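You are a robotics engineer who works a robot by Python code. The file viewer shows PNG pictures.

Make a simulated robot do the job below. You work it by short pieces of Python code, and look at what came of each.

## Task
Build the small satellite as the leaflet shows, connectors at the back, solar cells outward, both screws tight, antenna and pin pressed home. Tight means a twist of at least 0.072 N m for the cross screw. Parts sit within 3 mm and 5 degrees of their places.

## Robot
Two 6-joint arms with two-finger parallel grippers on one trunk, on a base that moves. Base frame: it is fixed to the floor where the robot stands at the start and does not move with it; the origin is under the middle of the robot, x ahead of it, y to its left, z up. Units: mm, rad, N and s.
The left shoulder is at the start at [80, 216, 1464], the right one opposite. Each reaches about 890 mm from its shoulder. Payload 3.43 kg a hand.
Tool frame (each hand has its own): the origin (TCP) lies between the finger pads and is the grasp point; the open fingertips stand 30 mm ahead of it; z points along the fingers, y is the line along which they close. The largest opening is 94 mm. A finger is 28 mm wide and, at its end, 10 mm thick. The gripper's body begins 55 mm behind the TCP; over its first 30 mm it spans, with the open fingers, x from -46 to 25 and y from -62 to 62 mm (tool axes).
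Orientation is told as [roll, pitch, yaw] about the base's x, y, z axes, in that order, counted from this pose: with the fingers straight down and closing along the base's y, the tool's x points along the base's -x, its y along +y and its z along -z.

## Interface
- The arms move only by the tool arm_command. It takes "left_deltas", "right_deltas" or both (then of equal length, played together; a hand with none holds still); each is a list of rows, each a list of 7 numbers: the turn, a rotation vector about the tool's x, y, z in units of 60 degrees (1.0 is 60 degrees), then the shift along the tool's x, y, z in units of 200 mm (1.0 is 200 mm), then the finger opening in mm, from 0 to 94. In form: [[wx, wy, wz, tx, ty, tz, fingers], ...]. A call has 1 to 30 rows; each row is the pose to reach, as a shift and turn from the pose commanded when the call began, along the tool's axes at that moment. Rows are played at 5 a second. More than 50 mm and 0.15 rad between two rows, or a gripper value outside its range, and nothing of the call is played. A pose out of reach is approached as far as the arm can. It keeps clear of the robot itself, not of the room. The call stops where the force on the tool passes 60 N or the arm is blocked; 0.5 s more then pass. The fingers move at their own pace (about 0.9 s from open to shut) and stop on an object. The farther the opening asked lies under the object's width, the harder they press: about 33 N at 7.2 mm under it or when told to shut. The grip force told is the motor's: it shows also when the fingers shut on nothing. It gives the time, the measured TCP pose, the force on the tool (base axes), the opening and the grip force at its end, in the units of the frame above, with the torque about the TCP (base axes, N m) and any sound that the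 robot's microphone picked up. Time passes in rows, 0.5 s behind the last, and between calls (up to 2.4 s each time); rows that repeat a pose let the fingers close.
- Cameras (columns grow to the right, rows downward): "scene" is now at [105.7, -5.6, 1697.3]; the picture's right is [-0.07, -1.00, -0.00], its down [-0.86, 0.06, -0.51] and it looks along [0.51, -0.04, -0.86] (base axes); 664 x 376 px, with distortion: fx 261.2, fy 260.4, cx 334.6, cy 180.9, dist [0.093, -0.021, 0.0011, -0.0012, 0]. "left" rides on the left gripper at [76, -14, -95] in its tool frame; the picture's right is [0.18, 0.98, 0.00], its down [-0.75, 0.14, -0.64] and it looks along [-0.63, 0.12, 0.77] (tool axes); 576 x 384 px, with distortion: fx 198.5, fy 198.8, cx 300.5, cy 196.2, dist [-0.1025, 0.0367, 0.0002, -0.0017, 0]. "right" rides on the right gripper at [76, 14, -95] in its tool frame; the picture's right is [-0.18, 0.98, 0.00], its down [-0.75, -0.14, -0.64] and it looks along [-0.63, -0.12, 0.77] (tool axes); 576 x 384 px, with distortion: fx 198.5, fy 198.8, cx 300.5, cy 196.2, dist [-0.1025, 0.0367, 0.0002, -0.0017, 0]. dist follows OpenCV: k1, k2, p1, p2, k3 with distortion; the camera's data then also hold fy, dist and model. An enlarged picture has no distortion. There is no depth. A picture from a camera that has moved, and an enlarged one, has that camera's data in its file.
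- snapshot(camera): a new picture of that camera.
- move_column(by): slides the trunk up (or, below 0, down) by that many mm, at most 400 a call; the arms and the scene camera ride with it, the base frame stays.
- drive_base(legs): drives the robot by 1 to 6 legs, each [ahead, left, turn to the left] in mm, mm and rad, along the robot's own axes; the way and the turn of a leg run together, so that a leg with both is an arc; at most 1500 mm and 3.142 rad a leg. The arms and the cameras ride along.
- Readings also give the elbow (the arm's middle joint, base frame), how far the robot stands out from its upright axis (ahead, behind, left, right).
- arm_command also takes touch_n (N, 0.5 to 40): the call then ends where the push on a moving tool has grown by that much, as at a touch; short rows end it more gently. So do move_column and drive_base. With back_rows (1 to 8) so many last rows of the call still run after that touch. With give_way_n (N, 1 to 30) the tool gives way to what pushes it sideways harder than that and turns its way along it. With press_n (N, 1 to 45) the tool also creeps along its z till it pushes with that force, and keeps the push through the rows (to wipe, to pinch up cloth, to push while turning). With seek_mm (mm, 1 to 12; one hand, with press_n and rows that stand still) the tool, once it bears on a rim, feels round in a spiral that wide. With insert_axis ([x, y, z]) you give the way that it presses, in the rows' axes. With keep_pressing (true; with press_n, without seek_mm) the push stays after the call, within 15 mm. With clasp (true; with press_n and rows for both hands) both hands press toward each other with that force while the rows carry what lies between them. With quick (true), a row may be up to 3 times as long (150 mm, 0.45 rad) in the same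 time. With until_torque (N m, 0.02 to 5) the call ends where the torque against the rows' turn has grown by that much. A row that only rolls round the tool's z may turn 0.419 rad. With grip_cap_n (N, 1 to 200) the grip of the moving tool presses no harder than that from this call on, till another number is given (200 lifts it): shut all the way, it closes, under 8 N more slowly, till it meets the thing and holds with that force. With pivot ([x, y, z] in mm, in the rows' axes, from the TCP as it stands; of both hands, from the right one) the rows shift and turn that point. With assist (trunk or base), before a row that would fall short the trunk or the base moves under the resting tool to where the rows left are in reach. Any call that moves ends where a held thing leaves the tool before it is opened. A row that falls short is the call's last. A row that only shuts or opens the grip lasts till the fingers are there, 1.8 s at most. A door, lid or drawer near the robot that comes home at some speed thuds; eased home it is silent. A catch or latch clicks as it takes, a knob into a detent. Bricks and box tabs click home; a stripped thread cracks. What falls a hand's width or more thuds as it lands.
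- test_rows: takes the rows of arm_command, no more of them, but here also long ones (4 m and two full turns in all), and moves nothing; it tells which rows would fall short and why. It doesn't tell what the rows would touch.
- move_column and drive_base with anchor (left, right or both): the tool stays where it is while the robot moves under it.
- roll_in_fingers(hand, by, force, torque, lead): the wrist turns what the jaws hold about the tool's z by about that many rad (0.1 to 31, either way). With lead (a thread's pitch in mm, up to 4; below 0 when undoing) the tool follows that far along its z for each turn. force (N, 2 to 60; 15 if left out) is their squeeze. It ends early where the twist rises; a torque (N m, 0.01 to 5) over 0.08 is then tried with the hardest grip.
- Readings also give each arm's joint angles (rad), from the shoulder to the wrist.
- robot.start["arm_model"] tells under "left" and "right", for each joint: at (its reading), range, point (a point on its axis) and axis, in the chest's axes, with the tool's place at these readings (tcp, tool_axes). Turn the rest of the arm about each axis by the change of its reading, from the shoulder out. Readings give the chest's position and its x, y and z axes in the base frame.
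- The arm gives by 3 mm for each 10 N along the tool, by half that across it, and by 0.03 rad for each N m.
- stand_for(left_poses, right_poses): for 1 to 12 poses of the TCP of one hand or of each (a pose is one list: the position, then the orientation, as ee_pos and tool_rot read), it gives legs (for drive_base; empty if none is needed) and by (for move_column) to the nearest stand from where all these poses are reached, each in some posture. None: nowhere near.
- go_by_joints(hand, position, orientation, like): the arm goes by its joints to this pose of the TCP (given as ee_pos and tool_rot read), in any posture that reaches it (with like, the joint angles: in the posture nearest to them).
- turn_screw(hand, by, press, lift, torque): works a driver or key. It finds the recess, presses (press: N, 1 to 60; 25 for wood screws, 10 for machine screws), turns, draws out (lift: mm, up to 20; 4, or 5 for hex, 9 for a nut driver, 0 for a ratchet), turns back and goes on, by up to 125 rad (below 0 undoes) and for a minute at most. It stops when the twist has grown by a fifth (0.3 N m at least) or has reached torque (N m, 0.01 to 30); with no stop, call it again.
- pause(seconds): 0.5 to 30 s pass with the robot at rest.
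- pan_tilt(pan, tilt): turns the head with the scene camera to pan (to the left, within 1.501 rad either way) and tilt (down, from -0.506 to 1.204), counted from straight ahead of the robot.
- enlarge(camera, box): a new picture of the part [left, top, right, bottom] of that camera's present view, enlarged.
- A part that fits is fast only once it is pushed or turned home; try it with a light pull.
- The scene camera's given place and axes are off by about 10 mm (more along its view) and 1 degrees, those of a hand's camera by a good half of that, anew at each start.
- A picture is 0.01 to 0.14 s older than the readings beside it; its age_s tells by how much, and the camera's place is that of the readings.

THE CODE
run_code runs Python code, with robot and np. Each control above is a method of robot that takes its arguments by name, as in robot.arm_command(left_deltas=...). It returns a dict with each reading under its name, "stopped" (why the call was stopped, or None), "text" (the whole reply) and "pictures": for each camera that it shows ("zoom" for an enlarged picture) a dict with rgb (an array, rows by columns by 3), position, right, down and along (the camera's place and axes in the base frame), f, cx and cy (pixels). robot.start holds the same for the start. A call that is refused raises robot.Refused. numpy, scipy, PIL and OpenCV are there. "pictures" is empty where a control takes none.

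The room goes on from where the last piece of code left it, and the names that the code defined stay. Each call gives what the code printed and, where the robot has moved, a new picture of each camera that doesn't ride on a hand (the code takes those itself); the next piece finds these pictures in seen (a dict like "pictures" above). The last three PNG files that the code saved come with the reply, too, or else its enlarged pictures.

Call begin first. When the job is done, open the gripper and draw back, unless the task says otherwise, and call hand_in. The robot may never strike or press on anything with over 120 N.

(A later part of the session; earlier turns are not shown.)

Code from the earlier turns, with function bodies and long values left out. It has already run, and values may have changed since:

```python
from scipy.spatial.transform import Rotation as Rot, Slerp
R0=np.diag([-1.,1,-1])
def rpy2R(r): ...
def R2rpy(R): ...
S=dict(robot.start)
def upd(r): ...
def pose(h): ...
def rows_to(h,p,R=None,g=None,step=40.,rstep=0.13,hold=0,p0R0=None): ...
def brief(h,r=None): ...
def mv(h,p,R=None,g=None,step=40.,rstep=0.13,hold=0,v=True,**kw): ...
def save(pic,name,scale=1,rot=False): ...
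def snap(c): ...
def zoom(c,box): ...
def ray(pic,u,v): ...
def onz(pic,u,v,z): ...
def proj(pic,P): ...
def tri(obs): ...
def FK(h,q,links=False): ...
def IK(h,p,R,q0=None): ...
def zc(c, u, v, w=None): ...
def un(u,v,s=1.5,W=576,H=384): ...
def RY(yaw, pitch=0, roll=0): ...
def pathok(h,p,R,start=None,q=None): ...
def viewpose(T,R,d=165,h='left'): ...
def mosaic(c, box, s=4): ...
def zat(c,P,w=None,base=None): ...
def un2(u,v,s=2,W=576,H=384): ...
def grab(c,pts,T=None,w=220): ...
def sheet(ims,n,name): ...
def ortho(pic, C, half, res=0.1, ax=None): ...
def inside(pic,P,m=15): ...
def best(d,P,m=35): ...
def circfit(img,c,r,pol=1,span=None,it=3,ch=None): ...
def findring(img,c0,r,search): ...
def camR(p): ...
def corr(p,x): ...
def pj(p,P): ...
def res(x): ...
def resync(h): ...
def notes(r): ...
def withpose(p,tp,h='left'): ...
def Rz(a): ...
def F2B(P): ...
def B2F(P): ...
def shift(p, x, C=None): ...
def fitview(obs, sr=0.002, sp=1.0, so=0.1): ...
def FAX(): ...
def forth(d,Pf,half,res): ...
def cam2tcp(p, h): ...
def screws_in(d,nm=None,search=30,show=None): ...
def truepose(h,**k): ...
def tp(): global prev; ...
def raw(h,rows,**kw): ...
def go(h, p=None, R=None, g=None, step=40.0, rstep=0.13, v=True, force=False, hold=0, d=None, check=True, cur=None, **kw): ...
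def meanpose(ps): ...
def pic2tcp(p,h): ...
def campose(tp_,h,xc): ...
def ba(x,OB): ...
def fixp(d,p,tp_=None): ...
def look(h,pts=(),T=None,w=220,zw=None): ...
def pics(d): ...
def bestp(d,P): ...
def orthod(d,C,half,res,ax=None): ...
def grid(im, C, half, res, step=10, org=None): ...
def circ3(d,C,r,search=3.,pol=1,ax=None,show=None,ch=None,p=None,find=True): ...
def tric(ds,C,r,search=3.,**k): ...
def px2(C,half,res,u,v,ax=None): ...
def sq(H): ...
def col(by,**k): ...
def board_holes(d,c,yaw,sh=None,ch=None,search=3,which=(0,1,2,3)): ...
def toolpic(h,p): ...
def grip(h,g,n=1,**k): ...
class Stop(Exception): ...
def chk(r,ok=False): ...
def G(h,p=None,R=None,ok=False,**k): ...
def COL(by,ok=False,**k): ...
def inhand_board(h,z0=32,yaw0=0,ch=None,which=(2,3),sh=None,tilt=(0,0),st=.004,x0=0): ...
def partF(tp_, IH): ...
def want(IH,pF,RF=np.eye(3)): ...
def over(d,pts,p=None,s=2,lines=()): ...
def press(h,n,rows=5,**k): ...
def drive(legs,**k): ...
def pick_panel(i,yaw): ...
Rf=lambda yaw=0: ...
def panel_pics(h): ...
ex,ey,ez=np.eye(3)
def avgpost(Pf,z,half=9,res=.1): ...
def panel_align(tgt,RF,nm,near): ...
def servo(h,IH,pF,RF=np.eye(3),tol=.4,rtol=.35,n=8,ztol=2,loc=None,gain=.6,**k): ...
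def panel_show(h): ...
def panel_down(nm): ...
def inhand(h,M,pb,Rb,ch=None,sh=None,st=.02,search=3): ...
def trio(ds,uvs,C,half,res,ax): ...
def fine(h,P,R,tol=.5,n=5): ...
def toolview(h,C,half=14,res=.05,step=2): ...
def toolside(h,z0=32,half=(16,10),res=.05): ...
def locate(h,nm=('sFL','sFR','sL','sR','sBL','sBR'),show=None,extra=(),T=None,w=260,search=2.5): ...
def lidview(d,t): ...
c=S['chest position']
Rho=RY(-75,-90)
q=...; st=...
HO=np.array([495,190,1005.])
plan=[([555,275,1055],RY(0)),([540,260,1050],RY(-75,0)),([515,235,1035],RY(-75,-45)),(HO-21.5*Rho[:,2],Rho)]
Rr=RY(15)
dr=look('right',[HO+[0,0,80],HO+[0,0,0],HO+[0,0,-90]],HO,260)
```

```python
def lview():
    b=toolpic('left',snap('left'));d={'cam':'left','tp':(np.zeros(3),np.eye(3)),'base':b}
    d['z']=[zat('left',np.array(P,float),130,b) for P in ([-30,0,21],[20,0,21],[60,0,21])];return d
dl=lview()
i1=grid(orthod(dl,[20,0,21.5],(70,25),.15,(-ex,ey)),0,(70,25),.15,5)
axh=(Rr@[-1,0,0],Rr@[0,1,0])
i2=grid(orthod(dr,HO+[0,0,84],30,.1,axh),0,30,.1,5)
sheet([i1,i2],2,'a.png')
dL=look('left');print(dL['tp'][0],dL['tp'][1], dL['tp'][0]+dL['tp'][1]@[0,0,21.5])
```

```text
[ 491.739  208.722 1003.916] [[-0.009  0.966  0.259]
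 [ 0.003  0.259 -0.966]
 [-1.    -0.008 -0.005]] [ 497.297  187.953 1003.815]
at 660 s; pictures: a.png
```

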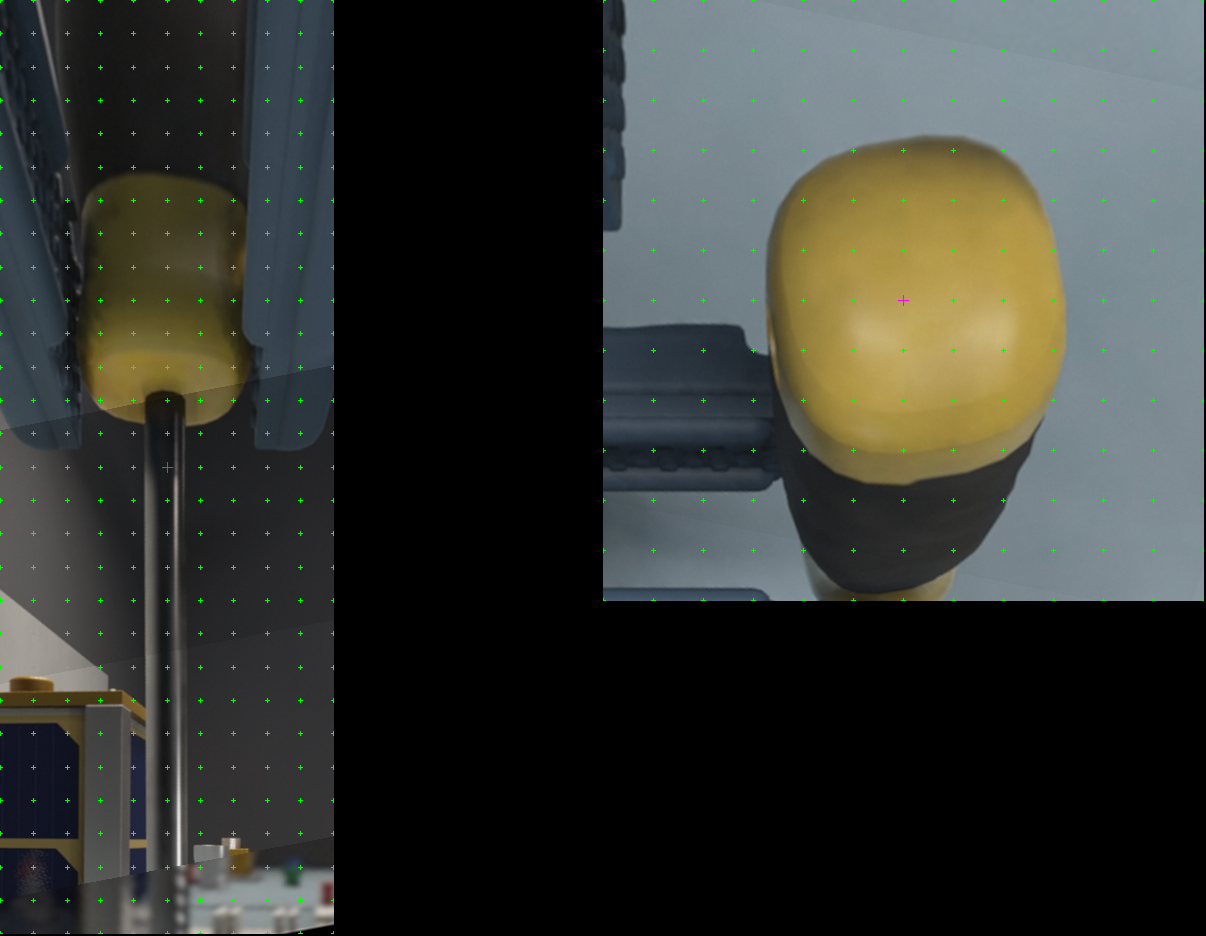

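```python
def meanlook(h):
    d=look(h);return meanpose([d['tcp'],pic2tcp(d['base'],h),FK(h,S[h+'_joint angles'])])
pl,Rl=dL['tp'];AX0=pl+Rl@[0,0.15,21.5];ad=Rl[:,0]
R1=RY(24);w=np.cross(R1[:,2],ad);Rr=Rot.from_rotvec(w).as_matrix()@R1
G('right',AX0-ad*128,Rr,v=False,g=52,step=10,touch_n=4)
d=fine('right',AX0-ad*126,Rr,tol=.7,n=3)
G('right',AX0-ad*51,Rr,v=False,cur=d['tp'],step=6,touch_n=3)
d=fine('right',AX0-ad*51,Rr,tol=.5,n=6)
dl=lview()
b=toolpic('right',snap('right'));dr={'cam':'right','tp':(np.zeros(3),np.eye(3)),'base':b,'z':[zat('right',np.array(P,float),130,b) for P in ([0,0,-20],[0,0,40])]}
i1=grid(orthod(dl,[-25,0,0],(45,35),.12,(-ex,ey)),0,(45,35),.12,5)
i2=grid(orthod(dr,[0,0,10],(60,35),.15,(-ez,ey)),0,(60,35),.15,5)
sheet([i1,i2],2,'a.png');brief('right');brief('left')
```

```text
2 [ 0.3  -1.06  1.1 ] [-0.21 -0.03  0.12]
5 [ 0.68 -0.    0.16] [0.32 0.1  0.12]
right p [ 498.   187.8 1054.3] rpy [0.013 0.007 0.42 ] F [-0.3, -0.6, 0.0] T [0.0, 0.02, -0.02] w 51.7 gf 0.2 stop None t 669.1
left p [ 492.1  208.2 1004.6] rpy [-0.999 -1.563 -0.309] F [-0.2, -0.5, -1.0] T [0.04, -0.01, -0.01] w 26.2 gf 33.4 stop None t 669.1
at 669 s; pictures: scene, a.png
```

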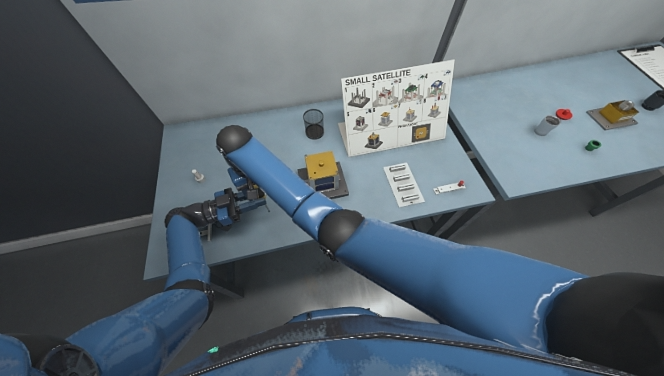

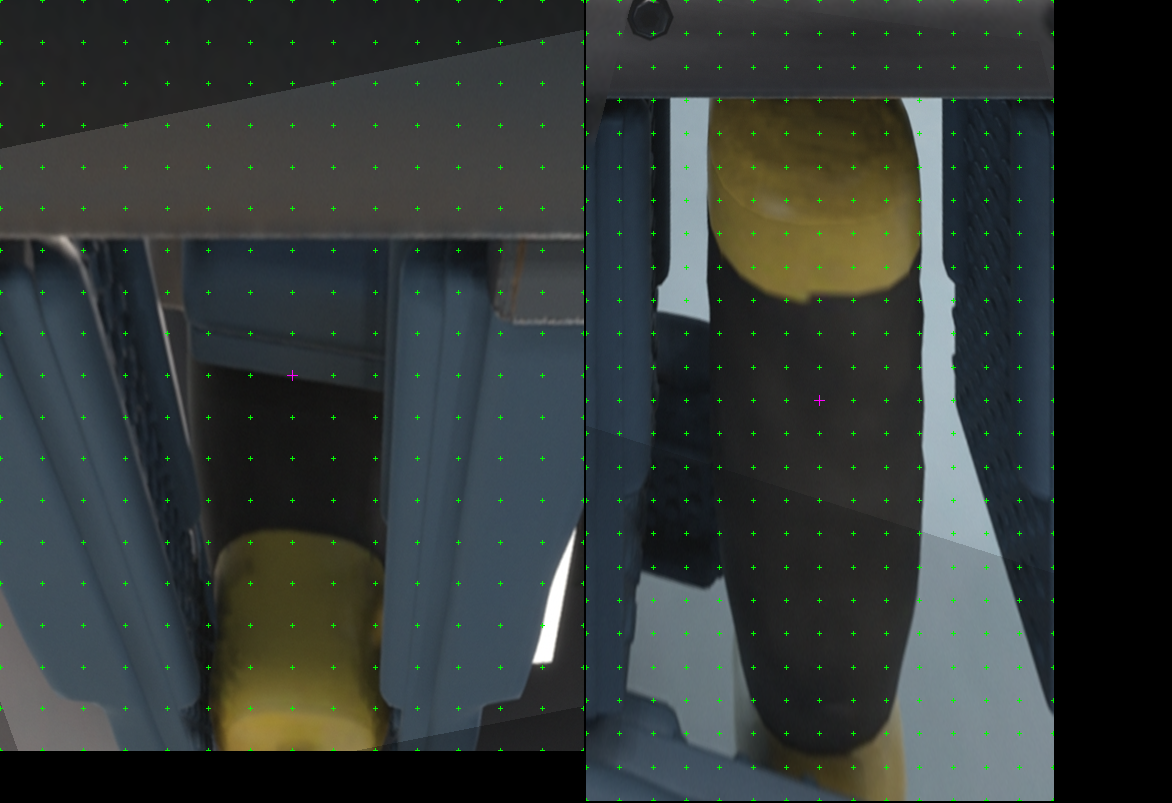

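```python
grip('right',0,3,grip_cap_n=200);brief('left')
assert 25<S['right_grip_width']<36
HAND=(pose('left'),pose('right'))
grip('left',50,2)
pl,Rl=pose('left');G('left',pl-Rl[:,2]*45+[0,0,0],Rl,step=10,touch_n=4)
G('left',pl-Rl[:,2]*90+[0,0,-50],Rl,step=15);brief('right')
def tipviews(z0=165):
    dR=look('right');pr,Rr=dR['tp'];b=toolpic('right',dR['base'])
    dr={'cam':'right','tp':(np.zeros(3),np.eye(3)),'base':b,'z':[zat('right',np.array([0,0,z],float),None,b) for z in (z0-20,70)]}
    T=pr+Rr@[0,0,z0];dl=look('left',[T,T+[0,0,45],T+[0,0,85],T+[0,0,130]])
    i1=grid(orthod(dr,[0,0,z0-55],(70,20),.16,(-ez,ey)),0,(70,20),.16,5)
    i2=grid(orthod(dl,pr+Rr@[0,0,z0-55],(70,20),.16,(-Rr[:,2],Rr[:,0])),0,(70,20),.16,5)
    return i1,i2,dr,dl,dR
i1,i2,dr,dl,dR=tipviews();sheet([i1,i2],2,'a.png')
```

```text
right p [ 498.   188.2 1054.4] rpy [0.012 0.008 0.415] F [-0.8, 1.0, 0.8] T [0.04, -0.02, -0.01] w 29.7 gf 32.9 stop None t 670.5
left p [ 492.2  208.1 1004.3] rpy [-0.956 -1.564 -0.354] F [-0.2, -1.2, -1.7] T [0.03, 0.02, 0.03] w 26.2 gf 33.5 stop None t 670.5
left p [ 492.1  208.2 1004.7] rpy [-0.973 -1.564 -0.336] F [0.4, 0.0, 0.2] T [-0.03, 0.02, 0.0] w 50.3 gf 0.0 stop None t 671.5
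left p [ 479.2  254.9 1005.3] rpy [-1.034 -1.561 -0.273] F [-0.9, -0.3, -0.3] T [0.03, 0.01, 0.0] w 50.3 gf 0.0 stop None t 673.8
Traceback (most recent call last):
  File "code97", line 7, in <module>
    G('left',pl-Rl[:,2]*90+[0,0,-50],Rl,step=15);brief('right')
    ~^^^^^^^^^^^^^^^^^^^^^^^^^^^^^^^^^^^^^^^^^^^
  File "code33", line 7, in G
    def G(h,p=None,R=None,ok=False,**k): return chk(_go(h,p,R,**k),ok)
                                                    ~~~^^^^^^^^^^^
  File "code22", line 11, in go
    if e>2 and not force: raise RuntimeError(f'path not ok {e} {q}')
                          ^^^^^^^^^^^^^^^^^^^^^^^^^^^^^^^^^^^^^^^^^^
RuntimeError: path not ok 15.3 [ 0.683  0.445  0.     0.5    1.299 -1.883 -2.24 ]
at 674 s; pictures: scene
```

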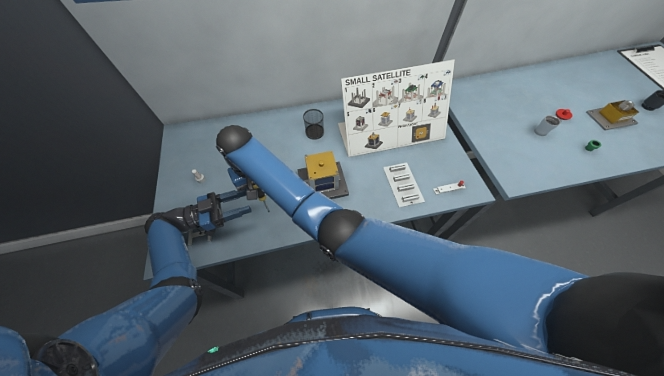

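```python
G('right',d=[0,0,55],step=15)
def tipviews(z0=165):
    dR=look('right');pr,Rr=dR['tp'];b=toolpic('right',dR['base'])
    dr={'cam':'right','tp':(np.zeros(3),np.eye(3)),'base':b,'z':[zat('right',np.array([0,0,z],float),None,b) for z in (z0-20,70)]}
    T=pr+Rr@[0,0,z0];dl=look('left',[T,T+[0,0,45],T+[0,0,85],T+[0,0,130]])
    i1=grid(orthod(dr,[0,0,z0-55],(70,20),.16,(-ez,ey)),0,(70,20),.16,5)
    i2=grid(orthod(dl,pr+Rr@[0,0,z0-55],(70,20),.16,(-Rr[:,2],Rr[:,0])),0,(70,20),.16,5)
    i3=grid(orthod(dr,[0,0,z0-5],(12,8),.04,(-ez,ey)),0,(12,8),.04,2)
    i4=grid(orthod(dl,pr+Rr@[0,0,z0-5],(12,8),.04,(-Rr[:,2],Rr[:,0])),0,(12,8),.04,2)
    sheet([np.hstack([i1,i2]),np.hstack([i3,i4])],2,'a.png')
    return dr,dl,dR
dr,dl,dR=tipviews()
```

```text
right p [ 497.8  188.6 1108.6] rpy [0.012 0.008 0.415] F [0.2, 0.7, -1.0] T [0.0, -0.05, -0.01] w 29.7 gf 32.6 stop None t 675.1
at 675 s; pictures: scene, a.png
```

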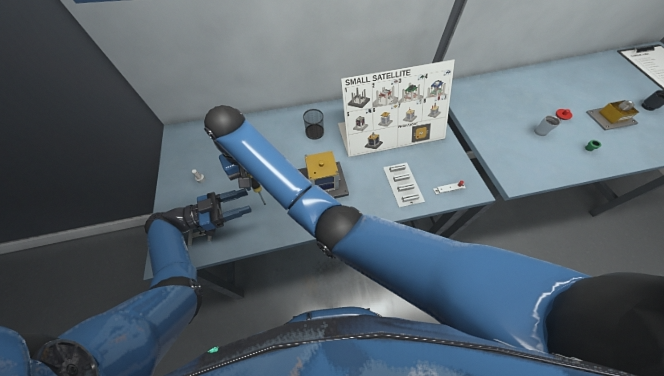

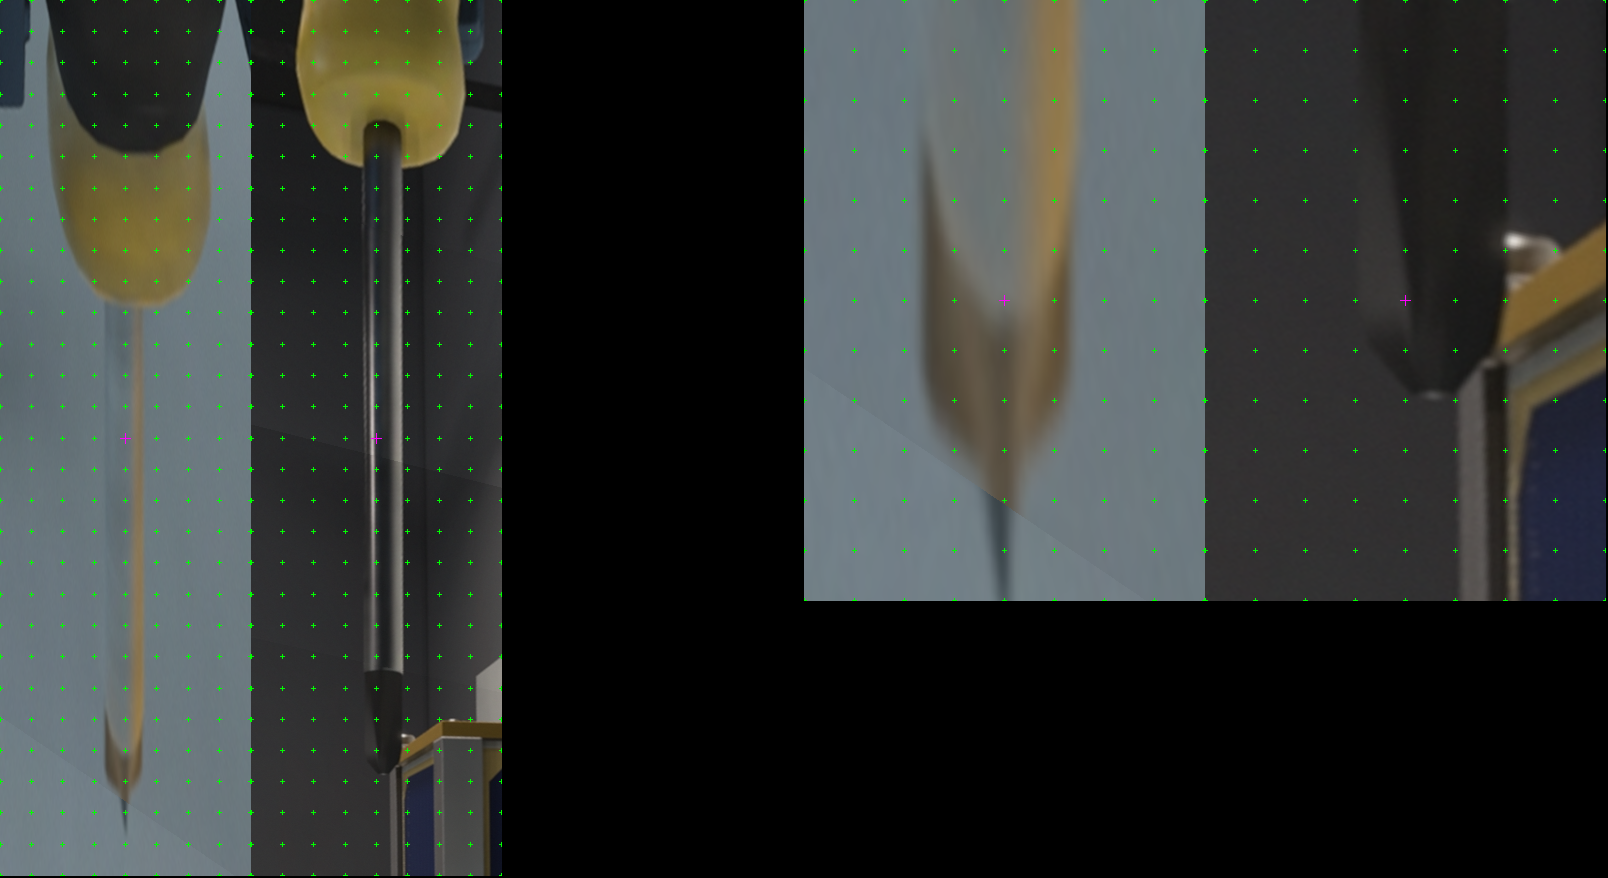

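```python
IHd=(np.array([-0.8,0.2,163.8]),R0)
SB=np.array([45.2,44.85,114.6]);SF=np.array([-44.7,-45.2,114.6])
COL(1506-S['chest position'][2])
p,R=want(IHd,SB+[0,0,15]);print(p,IK('right',p,R))
G('right',[545,180,1150],RY(15),step=20,v=False)
G('right',[600,120,1175],Rf(0),step=20)
G('right',p,R,step=15)
Ro=RY(-82,-60);po=viewpose(F2B(SB),Ro,135);print(po,pathok('left',po+[0,60,0],Ro))
G('left',po+[0,60,0],Ro,g=80,v=False);G('left',po,Ro,step=15,touch_n=4)
def obs_side(Pf,half=(22,16),res=.06,nm=('sL','sFL','sBL')):
    d=look('left',[F2B(Pf)+[0,0,4]]);c=fixp(d,d['base'])['position'];v=F2B(Pf)-c;v[2]=0;v/=np.linalg.norm(v)
    side=np.cross([0,0,1.],v);im=orthod(d,F2B(Pf)+[0,0,6],half,res,(np.array([0,0,1.]),side));return grid(im,0,half,res,2),d
i1,d=obs_side(SB)
d=locate('right',('hFL','hPIN','hBR','sL','sBL'),extra=[F2B(SB)]);print(partF(d['tp'],IHd)[0]-SB,d['used'],d['err'])
sheet([i1,over(d,[],p=fixp(d,d['z'][-1]),s=1.5)],2,'a.png')
```

```text
chest [-2.2, -0.7, 1504.4] L [479.3, 255.4, 1014.4] R [497.5, 189.0, 1117.4] None
[ 654.478   50.275 1165.696] (array([-0.427,  0.958,  0.   ,  0.868,  0.   , -1.826,  0.289]), 0.0)
right p [ 600.6  121.8 1176.8] rpy [ 0.002 -0.002  0.144] F [-0.5, -0.1, -0.4] T [0.01, -0.03, 0.02] w 29.7 gf 33.1 stop None t 678.5
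right p [ 652.7   49.  1166.3] rpy [ 0.002 -0.002  0.144] F [0.5, -0.3, -0.2] T [-0.03, -0.05, 0.0] w 29.7 gf 33.3 stop None t 680.5
[ 634.886  173.867 1040.54 ] (0, array([ 0.346,  0.733,  0.   ,  0.577,  1.011, -1.618, -1.902]))
left p [ 640.1  172.  1038.8] rpy [-0.008 -1.047 -1.419] F [-0.1, 0.1, 0.3] T [0.0, 0.0, 0.01] w 80.5 gf 0.1 stop None t 685.0
[-1.247 -0.829 15.984] ['hFL', 'hPIN', 'hBR', 'sL', 'sBL'] 0.04
at 685 s; pictures: scene, a.png
```

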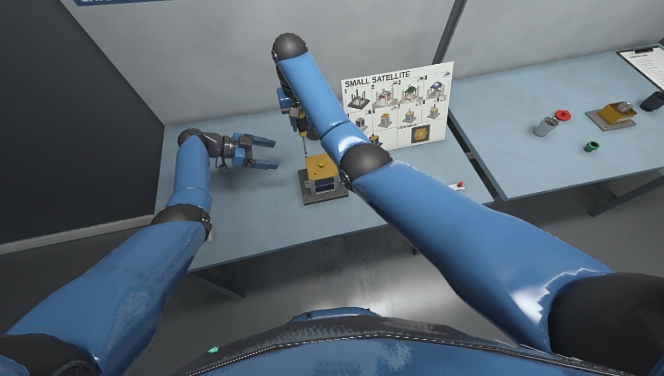

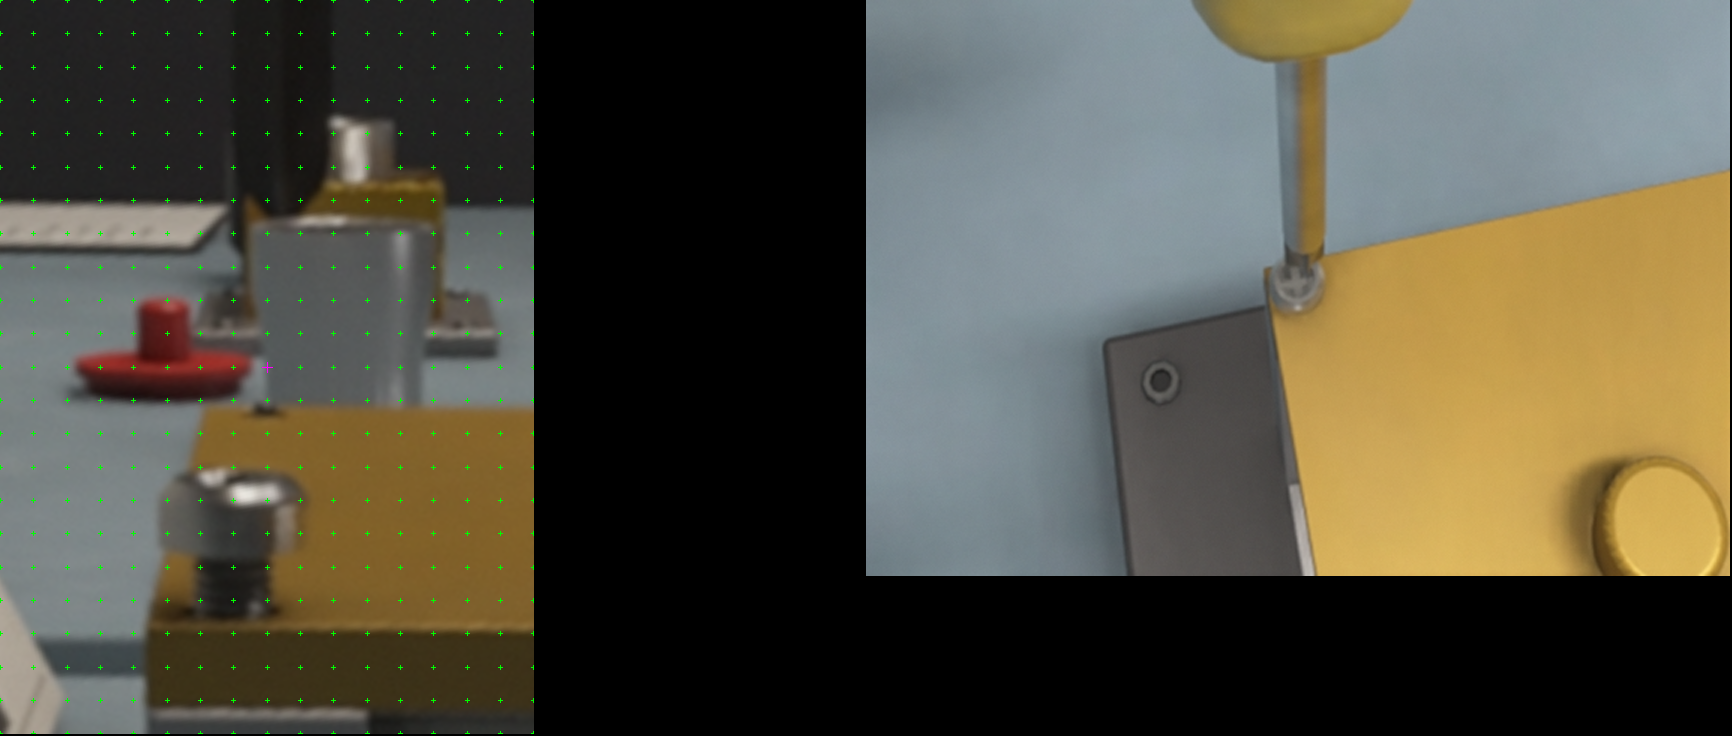

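```python
IHd=(np.array([0.8,0.2,163.8]),R0)
nm=('hFL','hPIN','hBR','sL')
d=servo('right',IHd,SB+[0,0,5],nm=nm,n=10,tol=.45,rtol=.4,ztol=1.2,extra=[F2B(SB)])
i1,_=obs_side(SB,half=(14,12),res=.05)
sheet([np.hstack([i1,over(d,[],p=fixp(d,d['z'][-1]),s=1.5)[:i1.shape[0],150:700]])],1,'a.png');print(S['right_joint angles'])
```

```text
4 err [-0.4   0.18  0.74] [0.03 0.04 0.07] ['hFL', 'hPIN', 'hBR', 'sL'] 0.05
[-0.428, 0.951, 0.0, 0.848, 0.002, -1.799, 0.288]
at 687 s; pictures: scene, a.png
```

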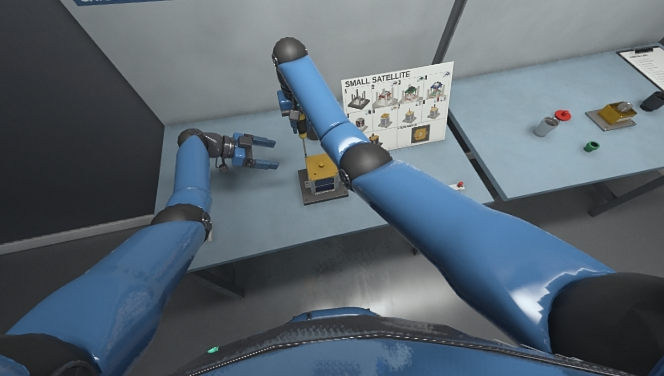

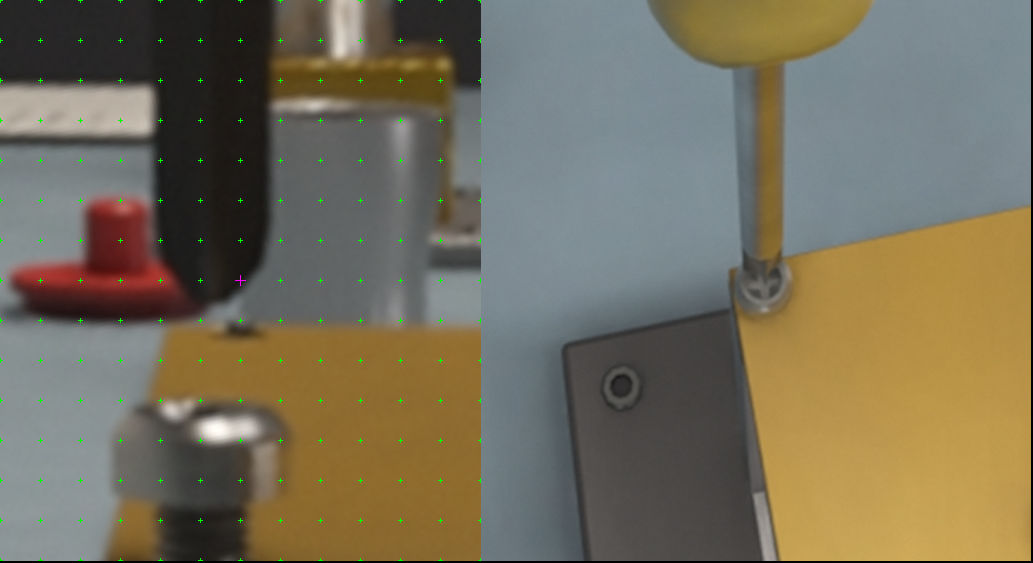

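```python
r=upd(robot.turn_screw(hand='right',by=45,press=10,lift=4,torque=0.12));print(r['text'])
i1,_=obs_side(SB+[0,0,-4],half=(14,12),res=.05)
d=look('right',[F2B(SB)])
sheet([np.hstack([i1,over(d,[],p=fixp(d,d['z'][-1]),s=1.5)[:i1.shape[0],150:700]])],1,'a.png')
```

```text
t: 745.8
left_ee_pos: [640.3, 172.2, 1038.7]
left_tool_rot: [-0.012, -1.049, -1.415]
left_ft_force: [-0.4, 0.6, 0.4]
left_wrist_torque: [0.02, 0.03, 0.01]
left_grip_width: 80.5
left_grasp_force: 0.2
left_joint angles: [0.237, 0.639, 0.0, 0.749, 1.04, -1.566, -1.773]
left_elbow: [318.1, 272.5, 1239.2]
right_ee_pos: [655.5, 50.6, 1150.7]
right_tool_rot: [-0.002, -0.015, -1.854]
right_ft_force: [0.8, 0.1, -0.6]
right_wrist_torque: [0.02, 0.02, 0.0]
right_grip_width: 29.7
right_grasp_force: 32.6
right_joint angles: [-0.431, 0.96, 0.0, 0.817, -0.009, -1.787, 2.29]
right_elbow: [368.3, -78.7, 1329.7]
trunk travel left (down, up): [-836.0, 4.0]
robot x, y, heading: [-0.7, 0.3, 0.001]
stands out: [717.0, 336.0, 404.0, 310.0]
chest position: [-1.3, -1.6, 1505.6]
chest axes: [[1.0, 0.0055, -0.0006], [-0.0055, 1.0, 0.0], [0.0006, 0.0, 1.0]]
head pan, tilt: [-0.073, 1.03]
turned: 6.859
at 746 s; pictures: scene, a.png
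```

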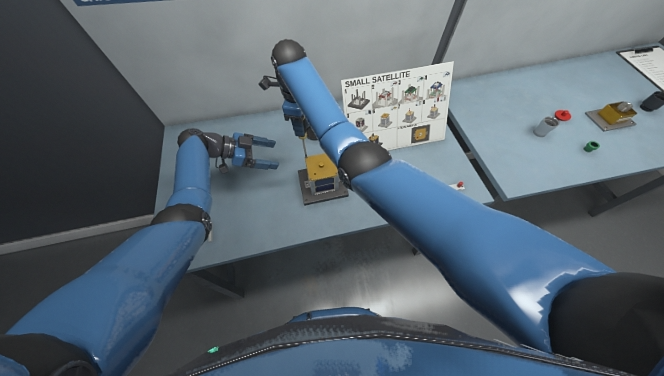

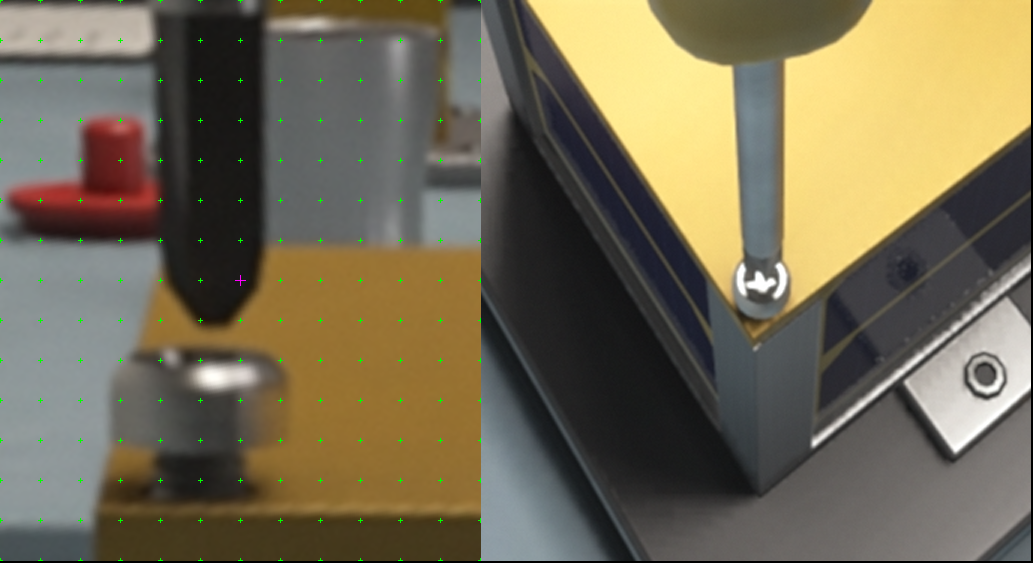

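```python
def reseat(Sx,ztop,nm,yaw=0,n=8):
    p,R=pose('right');G('right',d=[0,0,4],v=False,check=False)
    RF=Rz(np.radians(yaw));t=np.r_[Sx[:2],ztop+5]
    G('right',*want(IHd,t+[0,0,1],RF),v=False,rstep=.14,check=False)
    return servo('right',IHd,t,RF,nm=nm,n=n,tol=.6,rtol=.5,ztol=1.2)
def turn(by=45,tq=.12,press=10):
    r=upd(robot.turn_screw(hand='right',by=by,press=press,lift=4,torque=tq));notes(r);brief('right');return r
reseat(SB,113.4,nm)
r=turn()
i1,_=obs_side(SB+[0,0,-4],half=(14,12),res=.05)
d=look('right',[F2B(SB)])
sheet([np.hstack([i1,over(d,[],p=fixp(d,d['z'][-1]),s=1.5)[:i1.shape[0],150:700]])],1,'a.png')
```

```text
1 err [0.46 0.34 0.55] [ 0.39  0.14 -0.33] ['hFL', 'hPIN', 'hBR', 'sL'] 0.06
  !! turned: 12.706
right p [ 653.6   51.4 1150.8] rpy [ 0.001 -0.012 -1.651] F [-0.3, -0.1, -1.6] T [-0.01, 0.01, 0.0] w 29.7 gf 33.0 stop None t 801.2
at 801 s; pictures: scene, a.png
```

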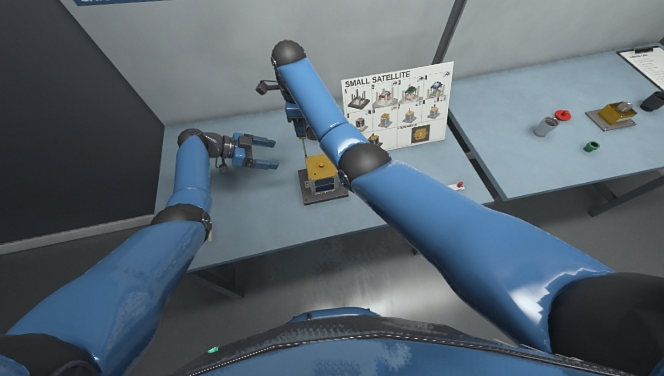

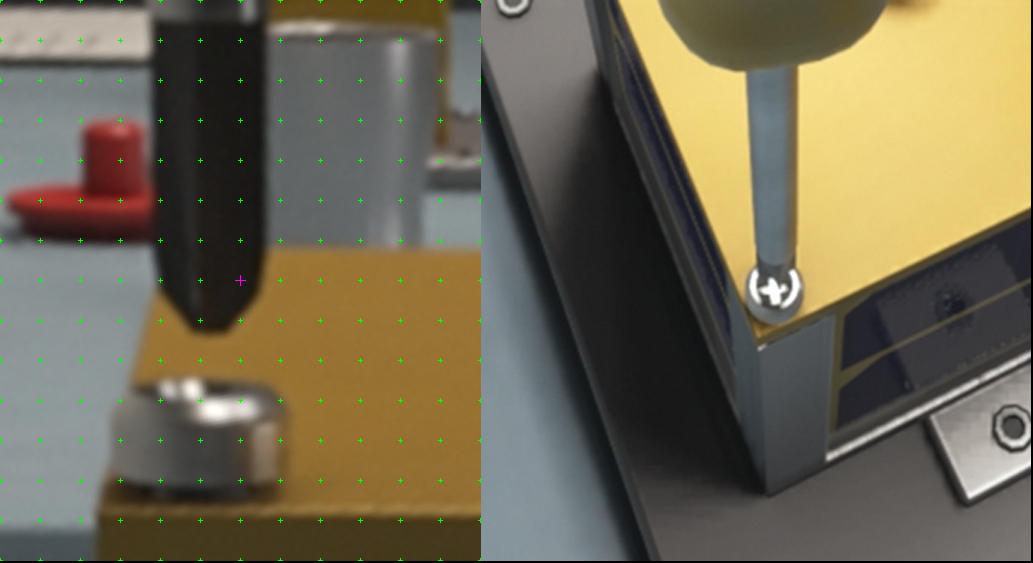

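```python
reseat(SB,111.7,nm)
r=turn()
i1,_=obs_side(SB+[0,0,-4],half=(14,12),res=.05)
d=look('right',[F2B(SB)])
sheet([np.hstack([i1,over(d,[],p=fixp(d,d['z'][-1]),s=1.5)[:i1.shape[0],150:700]])],1,'a.png');print(r['text'][-300:])
```

```text
3 err [-0.19 -0.39 -0.33] [ 0.02  0.37 -0.07] ['hFL', 'hPIN', 'hBR', 'sL'] 0.05
  !! turned: 10.385
  !! stopped: the twist has grown
right p [ 658.3   51.1 1143.7] rpy [-0.018 -0.011 -1.188] F [-1.1, -0.2, 1.4] T [-0.01, 0.14, 0.03] w 29.7 gf 32.5 stop the twist has grown t 845.9
wn, up): [-836.0, 4.0]
robot x, y, heading: [-0.6, 0.3, 0.001]
stands out: [715.0, 336.0, 405.0, 310.0]
chest position: [-0.7, -0.5, 1504.3]
chest axes: [[1.0, 0.0055, -0.0006], [-0.0055, 1.0, -0.0003], [0.0006, 0.0003, 1.0]]
head pan, tilt: [-0.073, 1.03]
turned: 10.385
stopped: the twist has grown
at 846 s; pictures: scene, a.png
```

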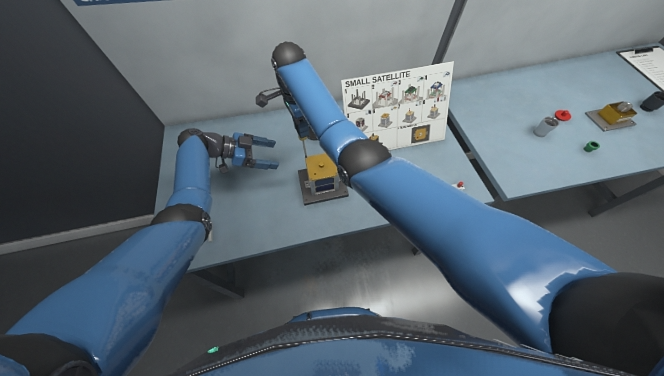

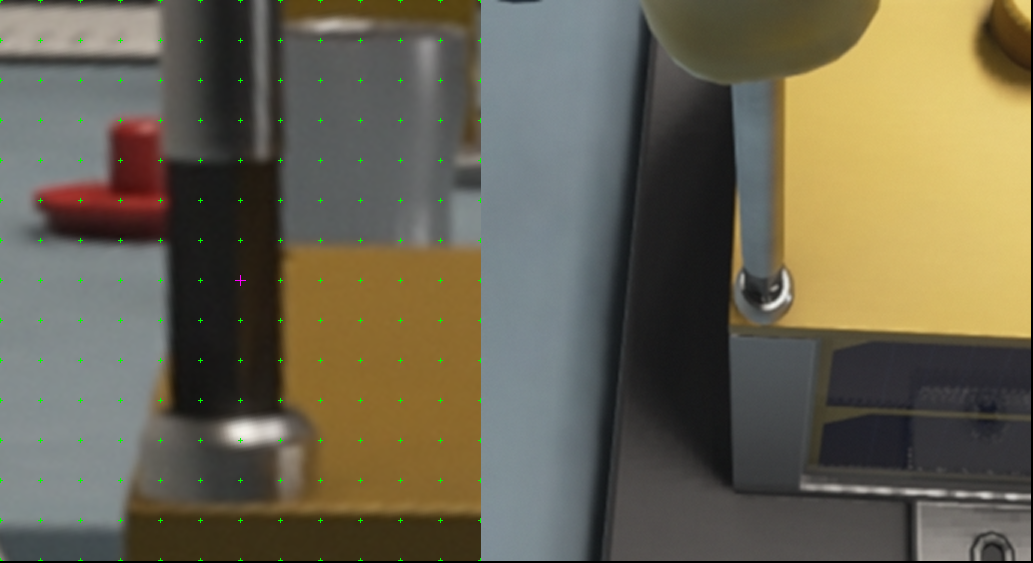

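```python
def twistcheck(lim=.105,stepa=.03,n=12):
    r=raw('right',[[0]*6]*6,press_n=10,keep_pressing=True);brief('right');y0=S['right_joint angles'][6];out=[]
    for i in range(n):
        r=raw('right',[[0,0,stepa,0,0,0]]*5,press_n=10,keep_pressing=True)
        ts=[]
        for k in range(3):
            upd(robot.pause(seconds=.5));ts.append(np.array(S['right_wrist_torque'])@pose('right')[1][:,2])
        print(i,'turn',round(S['right_joint angles'][6]-y0,3),'twist',np.round(ts,3),'F',S['right_ft_force'],S['right_ee_pos'])
        if -np.mean(ts)>lim: break
twistcheck(n=8)
i1,_=obs_side(SB+[0,0,-4],half=(14,12),res=.05);sheet([i1],1,'a.png')
```

```text
right p [ 656.4   51.9 1142.7] rpy [-0.01  -0.014 -1.19 ] F [-1.4, -0.1, 9.2] T [-0.11, 0.16, -0.03] w 29.7 gf 32.9 stop None t 847.3
0 turn 0.028 twist [-0.043 -0.043  0.008] F [-1.3, -0.7, 10.3] [655.8, 52.4, 1144.4]
1 turn 0.052 twist [-0.014  0.007  0.007] F [-0.7, -0.3, 9.9] [656.4, 52.6, 1144.4]
2 turn 0.085 twist [-0.054 -0.054 -0.035] F [-1.5, 1.0, 8.9] [656.0, 52.9, 1144.4]
3 turn 0.119 twist [-0.053 -0.083  0.008] F [-1.4, 0.0, 9.5] [658.1, 52.6, 1143.2]
4 turn 0.145 twist [-0.043 -0.023 -0.044] F [-1.1, -0.9, 9.4] [656.3, 52.1, 1142.7]
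5 turn 0.183 twist [-0.036 -0.044 -0.015] F [-1.3, -0.7, 10.2] [656.0, 52.5, 1142.7]
6 turn 0.204 twist [-0.072 -0.041 -0.081] F [-1.7, -1.1, 7.9] [656.6, 51.6, 1142.7]
7 turn 0.236 twist [-0.043 -0.053 -0.022] F [-0.9, -0.5, 8.4] [656.3, 52.0, 1142.7]
at 869 s; pictures: scene, a.png
```

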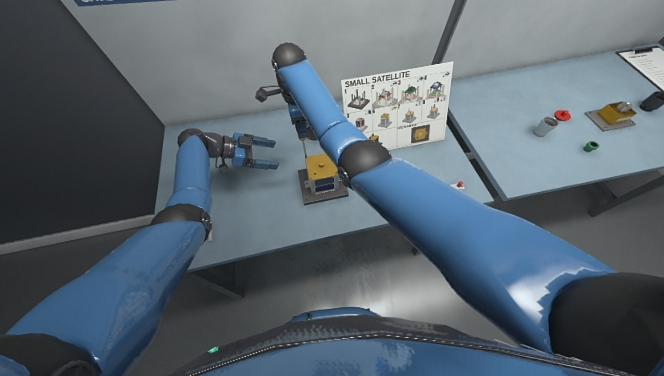

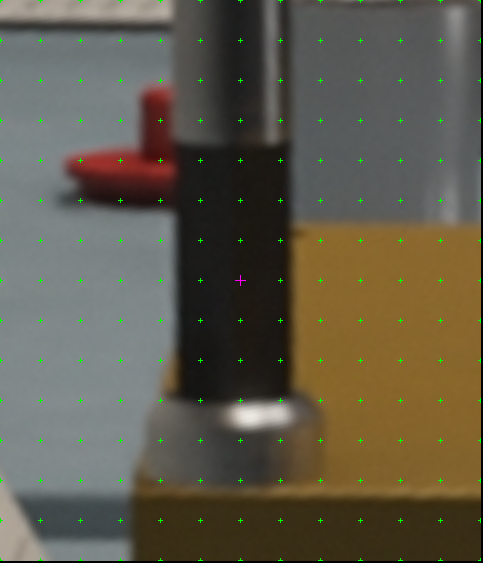

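```python
def twiststeps(lim=.105,stepa=.04,n=8,m=4,pn=10):
    y0=S['right_joint angles'][6]
    for i in range(n):
        r=raw('right',[[0,0,stepa,0,0,0]]*2,press_n=pn,keep_pressing=True)
        ts=[np.array(S['right_wrist_torque'])@pose('right')[1][:,2]]
        for k in range(m):
            upd(robot.pause(seconds=.5));ts.append(np.array(S['right_wrist_torque'])@pose('right')[1][:,2])
        print(i,'turn',round(S['right_joint angles'][6]-y0,3),'twist',np.round(ts,3),np.mean(ts).round(3),'F',S['right_ft_force'],S['right_ee_pos'])
        if -np.mean(ts)>lim: break
i0,_=obs_side(SB+[0,0,-8],half=(8,8),res=.04)
twiststeps(n=7)
i1,_=obs_side(SB+[0,0,-8],half=(8,8),res=.04);sheet([i0,i1],2,'a.png')
```

```text
0 turn 0.04 twist [-0.193 -0.044 -0.103 -0.064 -0.033] -0.087 F [-1.7, -0.9, 9.3] [656.2, 51.7, 1143.1]
1 turn 0.082 twist [-0.144 -0.103 -0.064 -0.053 -0.074] -0.087 F [-1.6, -0.5, 9.1] [658.0, 52.3, 1142.6]
2 turn 0.12 twist [-0.123 -0.044 -0.043 -0.023 -0.024] -0.051 F [-2.1, -0.9, 11.5] [657.0, 50.9, 1142.6]
3 turn 0.16 twist [-0.193 -0.094 -0.034 -0.033 -0.033] -0.077 F [-1.6, -0.7, 8.8] [657.3, 52.0, 1143.9]
4 turn 0.202 twist [-0.074 -0.024 -0.044 -0.054 -0.063] -0.052 F [-0.3, -0.4, 9.3] [657.1, 52.4, 1143.9]
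5 turn 0.24 twist [-0.063 -0.064  0.006 -0.013 -0.063] -0.04 F [-1.1, -0.3, 9.3] [657.2, 52.0, 1143.9]
6 turn 0.284 twist [-0.164 -0.015 -0.074 -0.014  0.025] -0.048 F [-1.7, -1.2, 10.7] [657.1, 52.3, 1143.9]
at 888 s; pictures: scene, a.png
```

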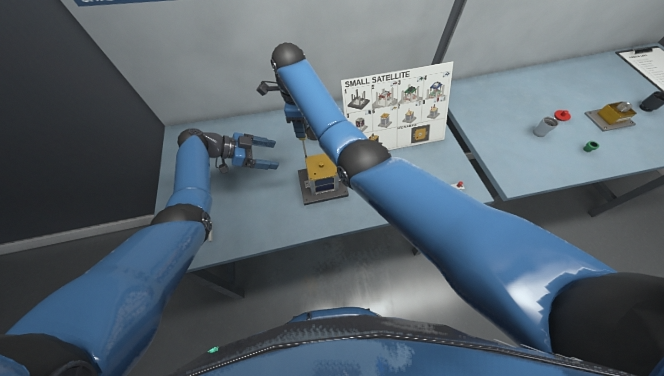

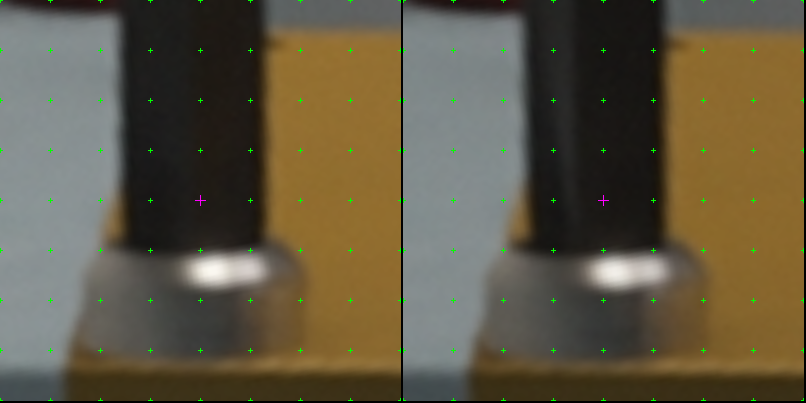

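```python
i1,_=obs_side(SB+[0,0,-4],half=(14,12),res=.05)
b=toolpic('right',snap('right'));dr2={'cam':'right','tp':(np.zeros(3),np.eye(3)),'base':b,'z':[zat('right',np.array([0,0,z],float),None,b) for z in (145,70)]}
f=lambda d:np.clip((orthod(d,[0,0,110],(70,20),.25,(-ez,ey))/255.)**.6*270,0,255).astype(np.uint8)
z=zat('right',np.array([0,0,-10.]),130,b)
sheet([np.hstack([i1,f(dr),f(dr2)]),np.clip((z['rgb'][::-1,::-1]/255.)**.6*270,0,255).astype(np.uint8)],2,'a.png');brief('right')
```

```text
right p [ 657.1   52.3 1143.9] rpy [ 0.    -0.018 -1.707] F [-1.7, -1.2, 10.7] T [-0.1, 0.28, -0.03] w 29.7 gf 32.5 stop None t 888.2
at 888 s; pictures: a.png
```

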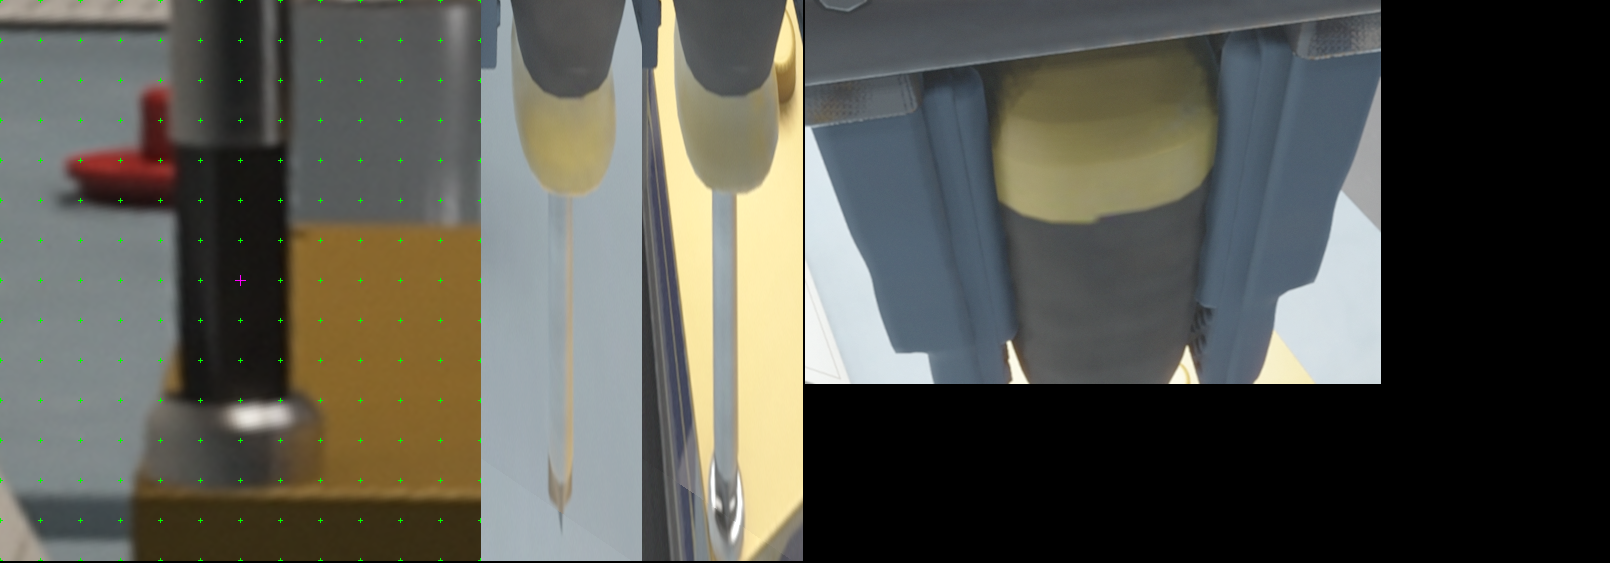

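```python
G('right',d=[0,0,12],step=4,check=False)
G('right',*want(IHd,np.r_[SB[:2],133]),rstep=.14,check=False)
i1,_=obs_side(SB+[0,0,-4],half=(14,12),res=.05)
d=look('right',[F2B(SB)]);i2=over(d,[],p=fixp(d,d['z'][-1]),s=1.5)[:i1.shape[0],150:700]
sheet([np.hstack([i1,i2])],1,'a.png')
drive([[-92,0,0]])
p,R=want(IHd,np.r_[SF[:2],133]);print(pathok('right',p,R))
G('right',p,R,step=20)
nm=('hFL','hPIN','sFR','sFL')
d=servo('right',IHd,SF+[0,0,5],nm=nm,n=10,tol=.5,rtol=.4,ztol=1.2,extra=[F2B(SF)])
i1,_=obs_side(SF,half=(14,12),res=.05)
sheet([np.hstack([i1,over(d,[],p=fixp(d,d['z'][-1]),s=1.5)[:i1.shape[0],150:700]])],1,'b.png');print(S['right_joint angles'])
```

```text
right p [ 656.9   51.9 1149.7] rpy [ 0.    -0.016 -1.708] F [-0.2, -0.1, -1.0] T [-0.02, -0.02, 0.02] w 29.7 gf 33.1 stop None t 889.3
right p [ 655.9   49.4 1168.1] rpy [0.004 0.    0.148] F [-0.5, 0.6, -0.7] T [0.01, 0.01, -0.01] w 29.7 gf 33.2 stop None t 892.4
[-93.7, -1.0, 0.009] [-101.7, -1.2, 1504.5] [1.0, 0.0057, 0.0049] [702.0, 379.0, 404.0, 311.0] None
left p [ 539.2  171.8 1043.1] rpy [ 0.    -1.049 -1.427] F [0.0, -0.6, 0.5] T [0.02, -0.03, 0.04] w 80.5 gf 0.2 stop None t 894.1
right p [ 557.5   50.1 1172. ] rpy [ 0.004 -0.007  0.145] F [-1.3, 0.0, 0.1] T [0.0, -0.05, 0.01] w 29.7 gf 32.6 stop None t 894.1
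(0, array([-0.262,  0.907,  0.   ,  0.968,  0.001, -1.88 ,  0.125]))
right p [ 584.   -52.  1166.5] rpy [-0.002  0.002  0.146] F [0.4, 0.8, -0.8] T [0.0, 0.02, -0.01] w 29.7 gf 33.5 stop None t 896.5
1 err [-0.17  0.06 -0.71] [-0.08  0.18  0.1 ] ['hFL', 'hPIN', 'sFR', 'sFL'] 0.03
[-0.267, 0.878, 0.0, 0.991, -0.002, -1.871, 0.127]
at 897 s; pictures: scene, a.png, b.png
```

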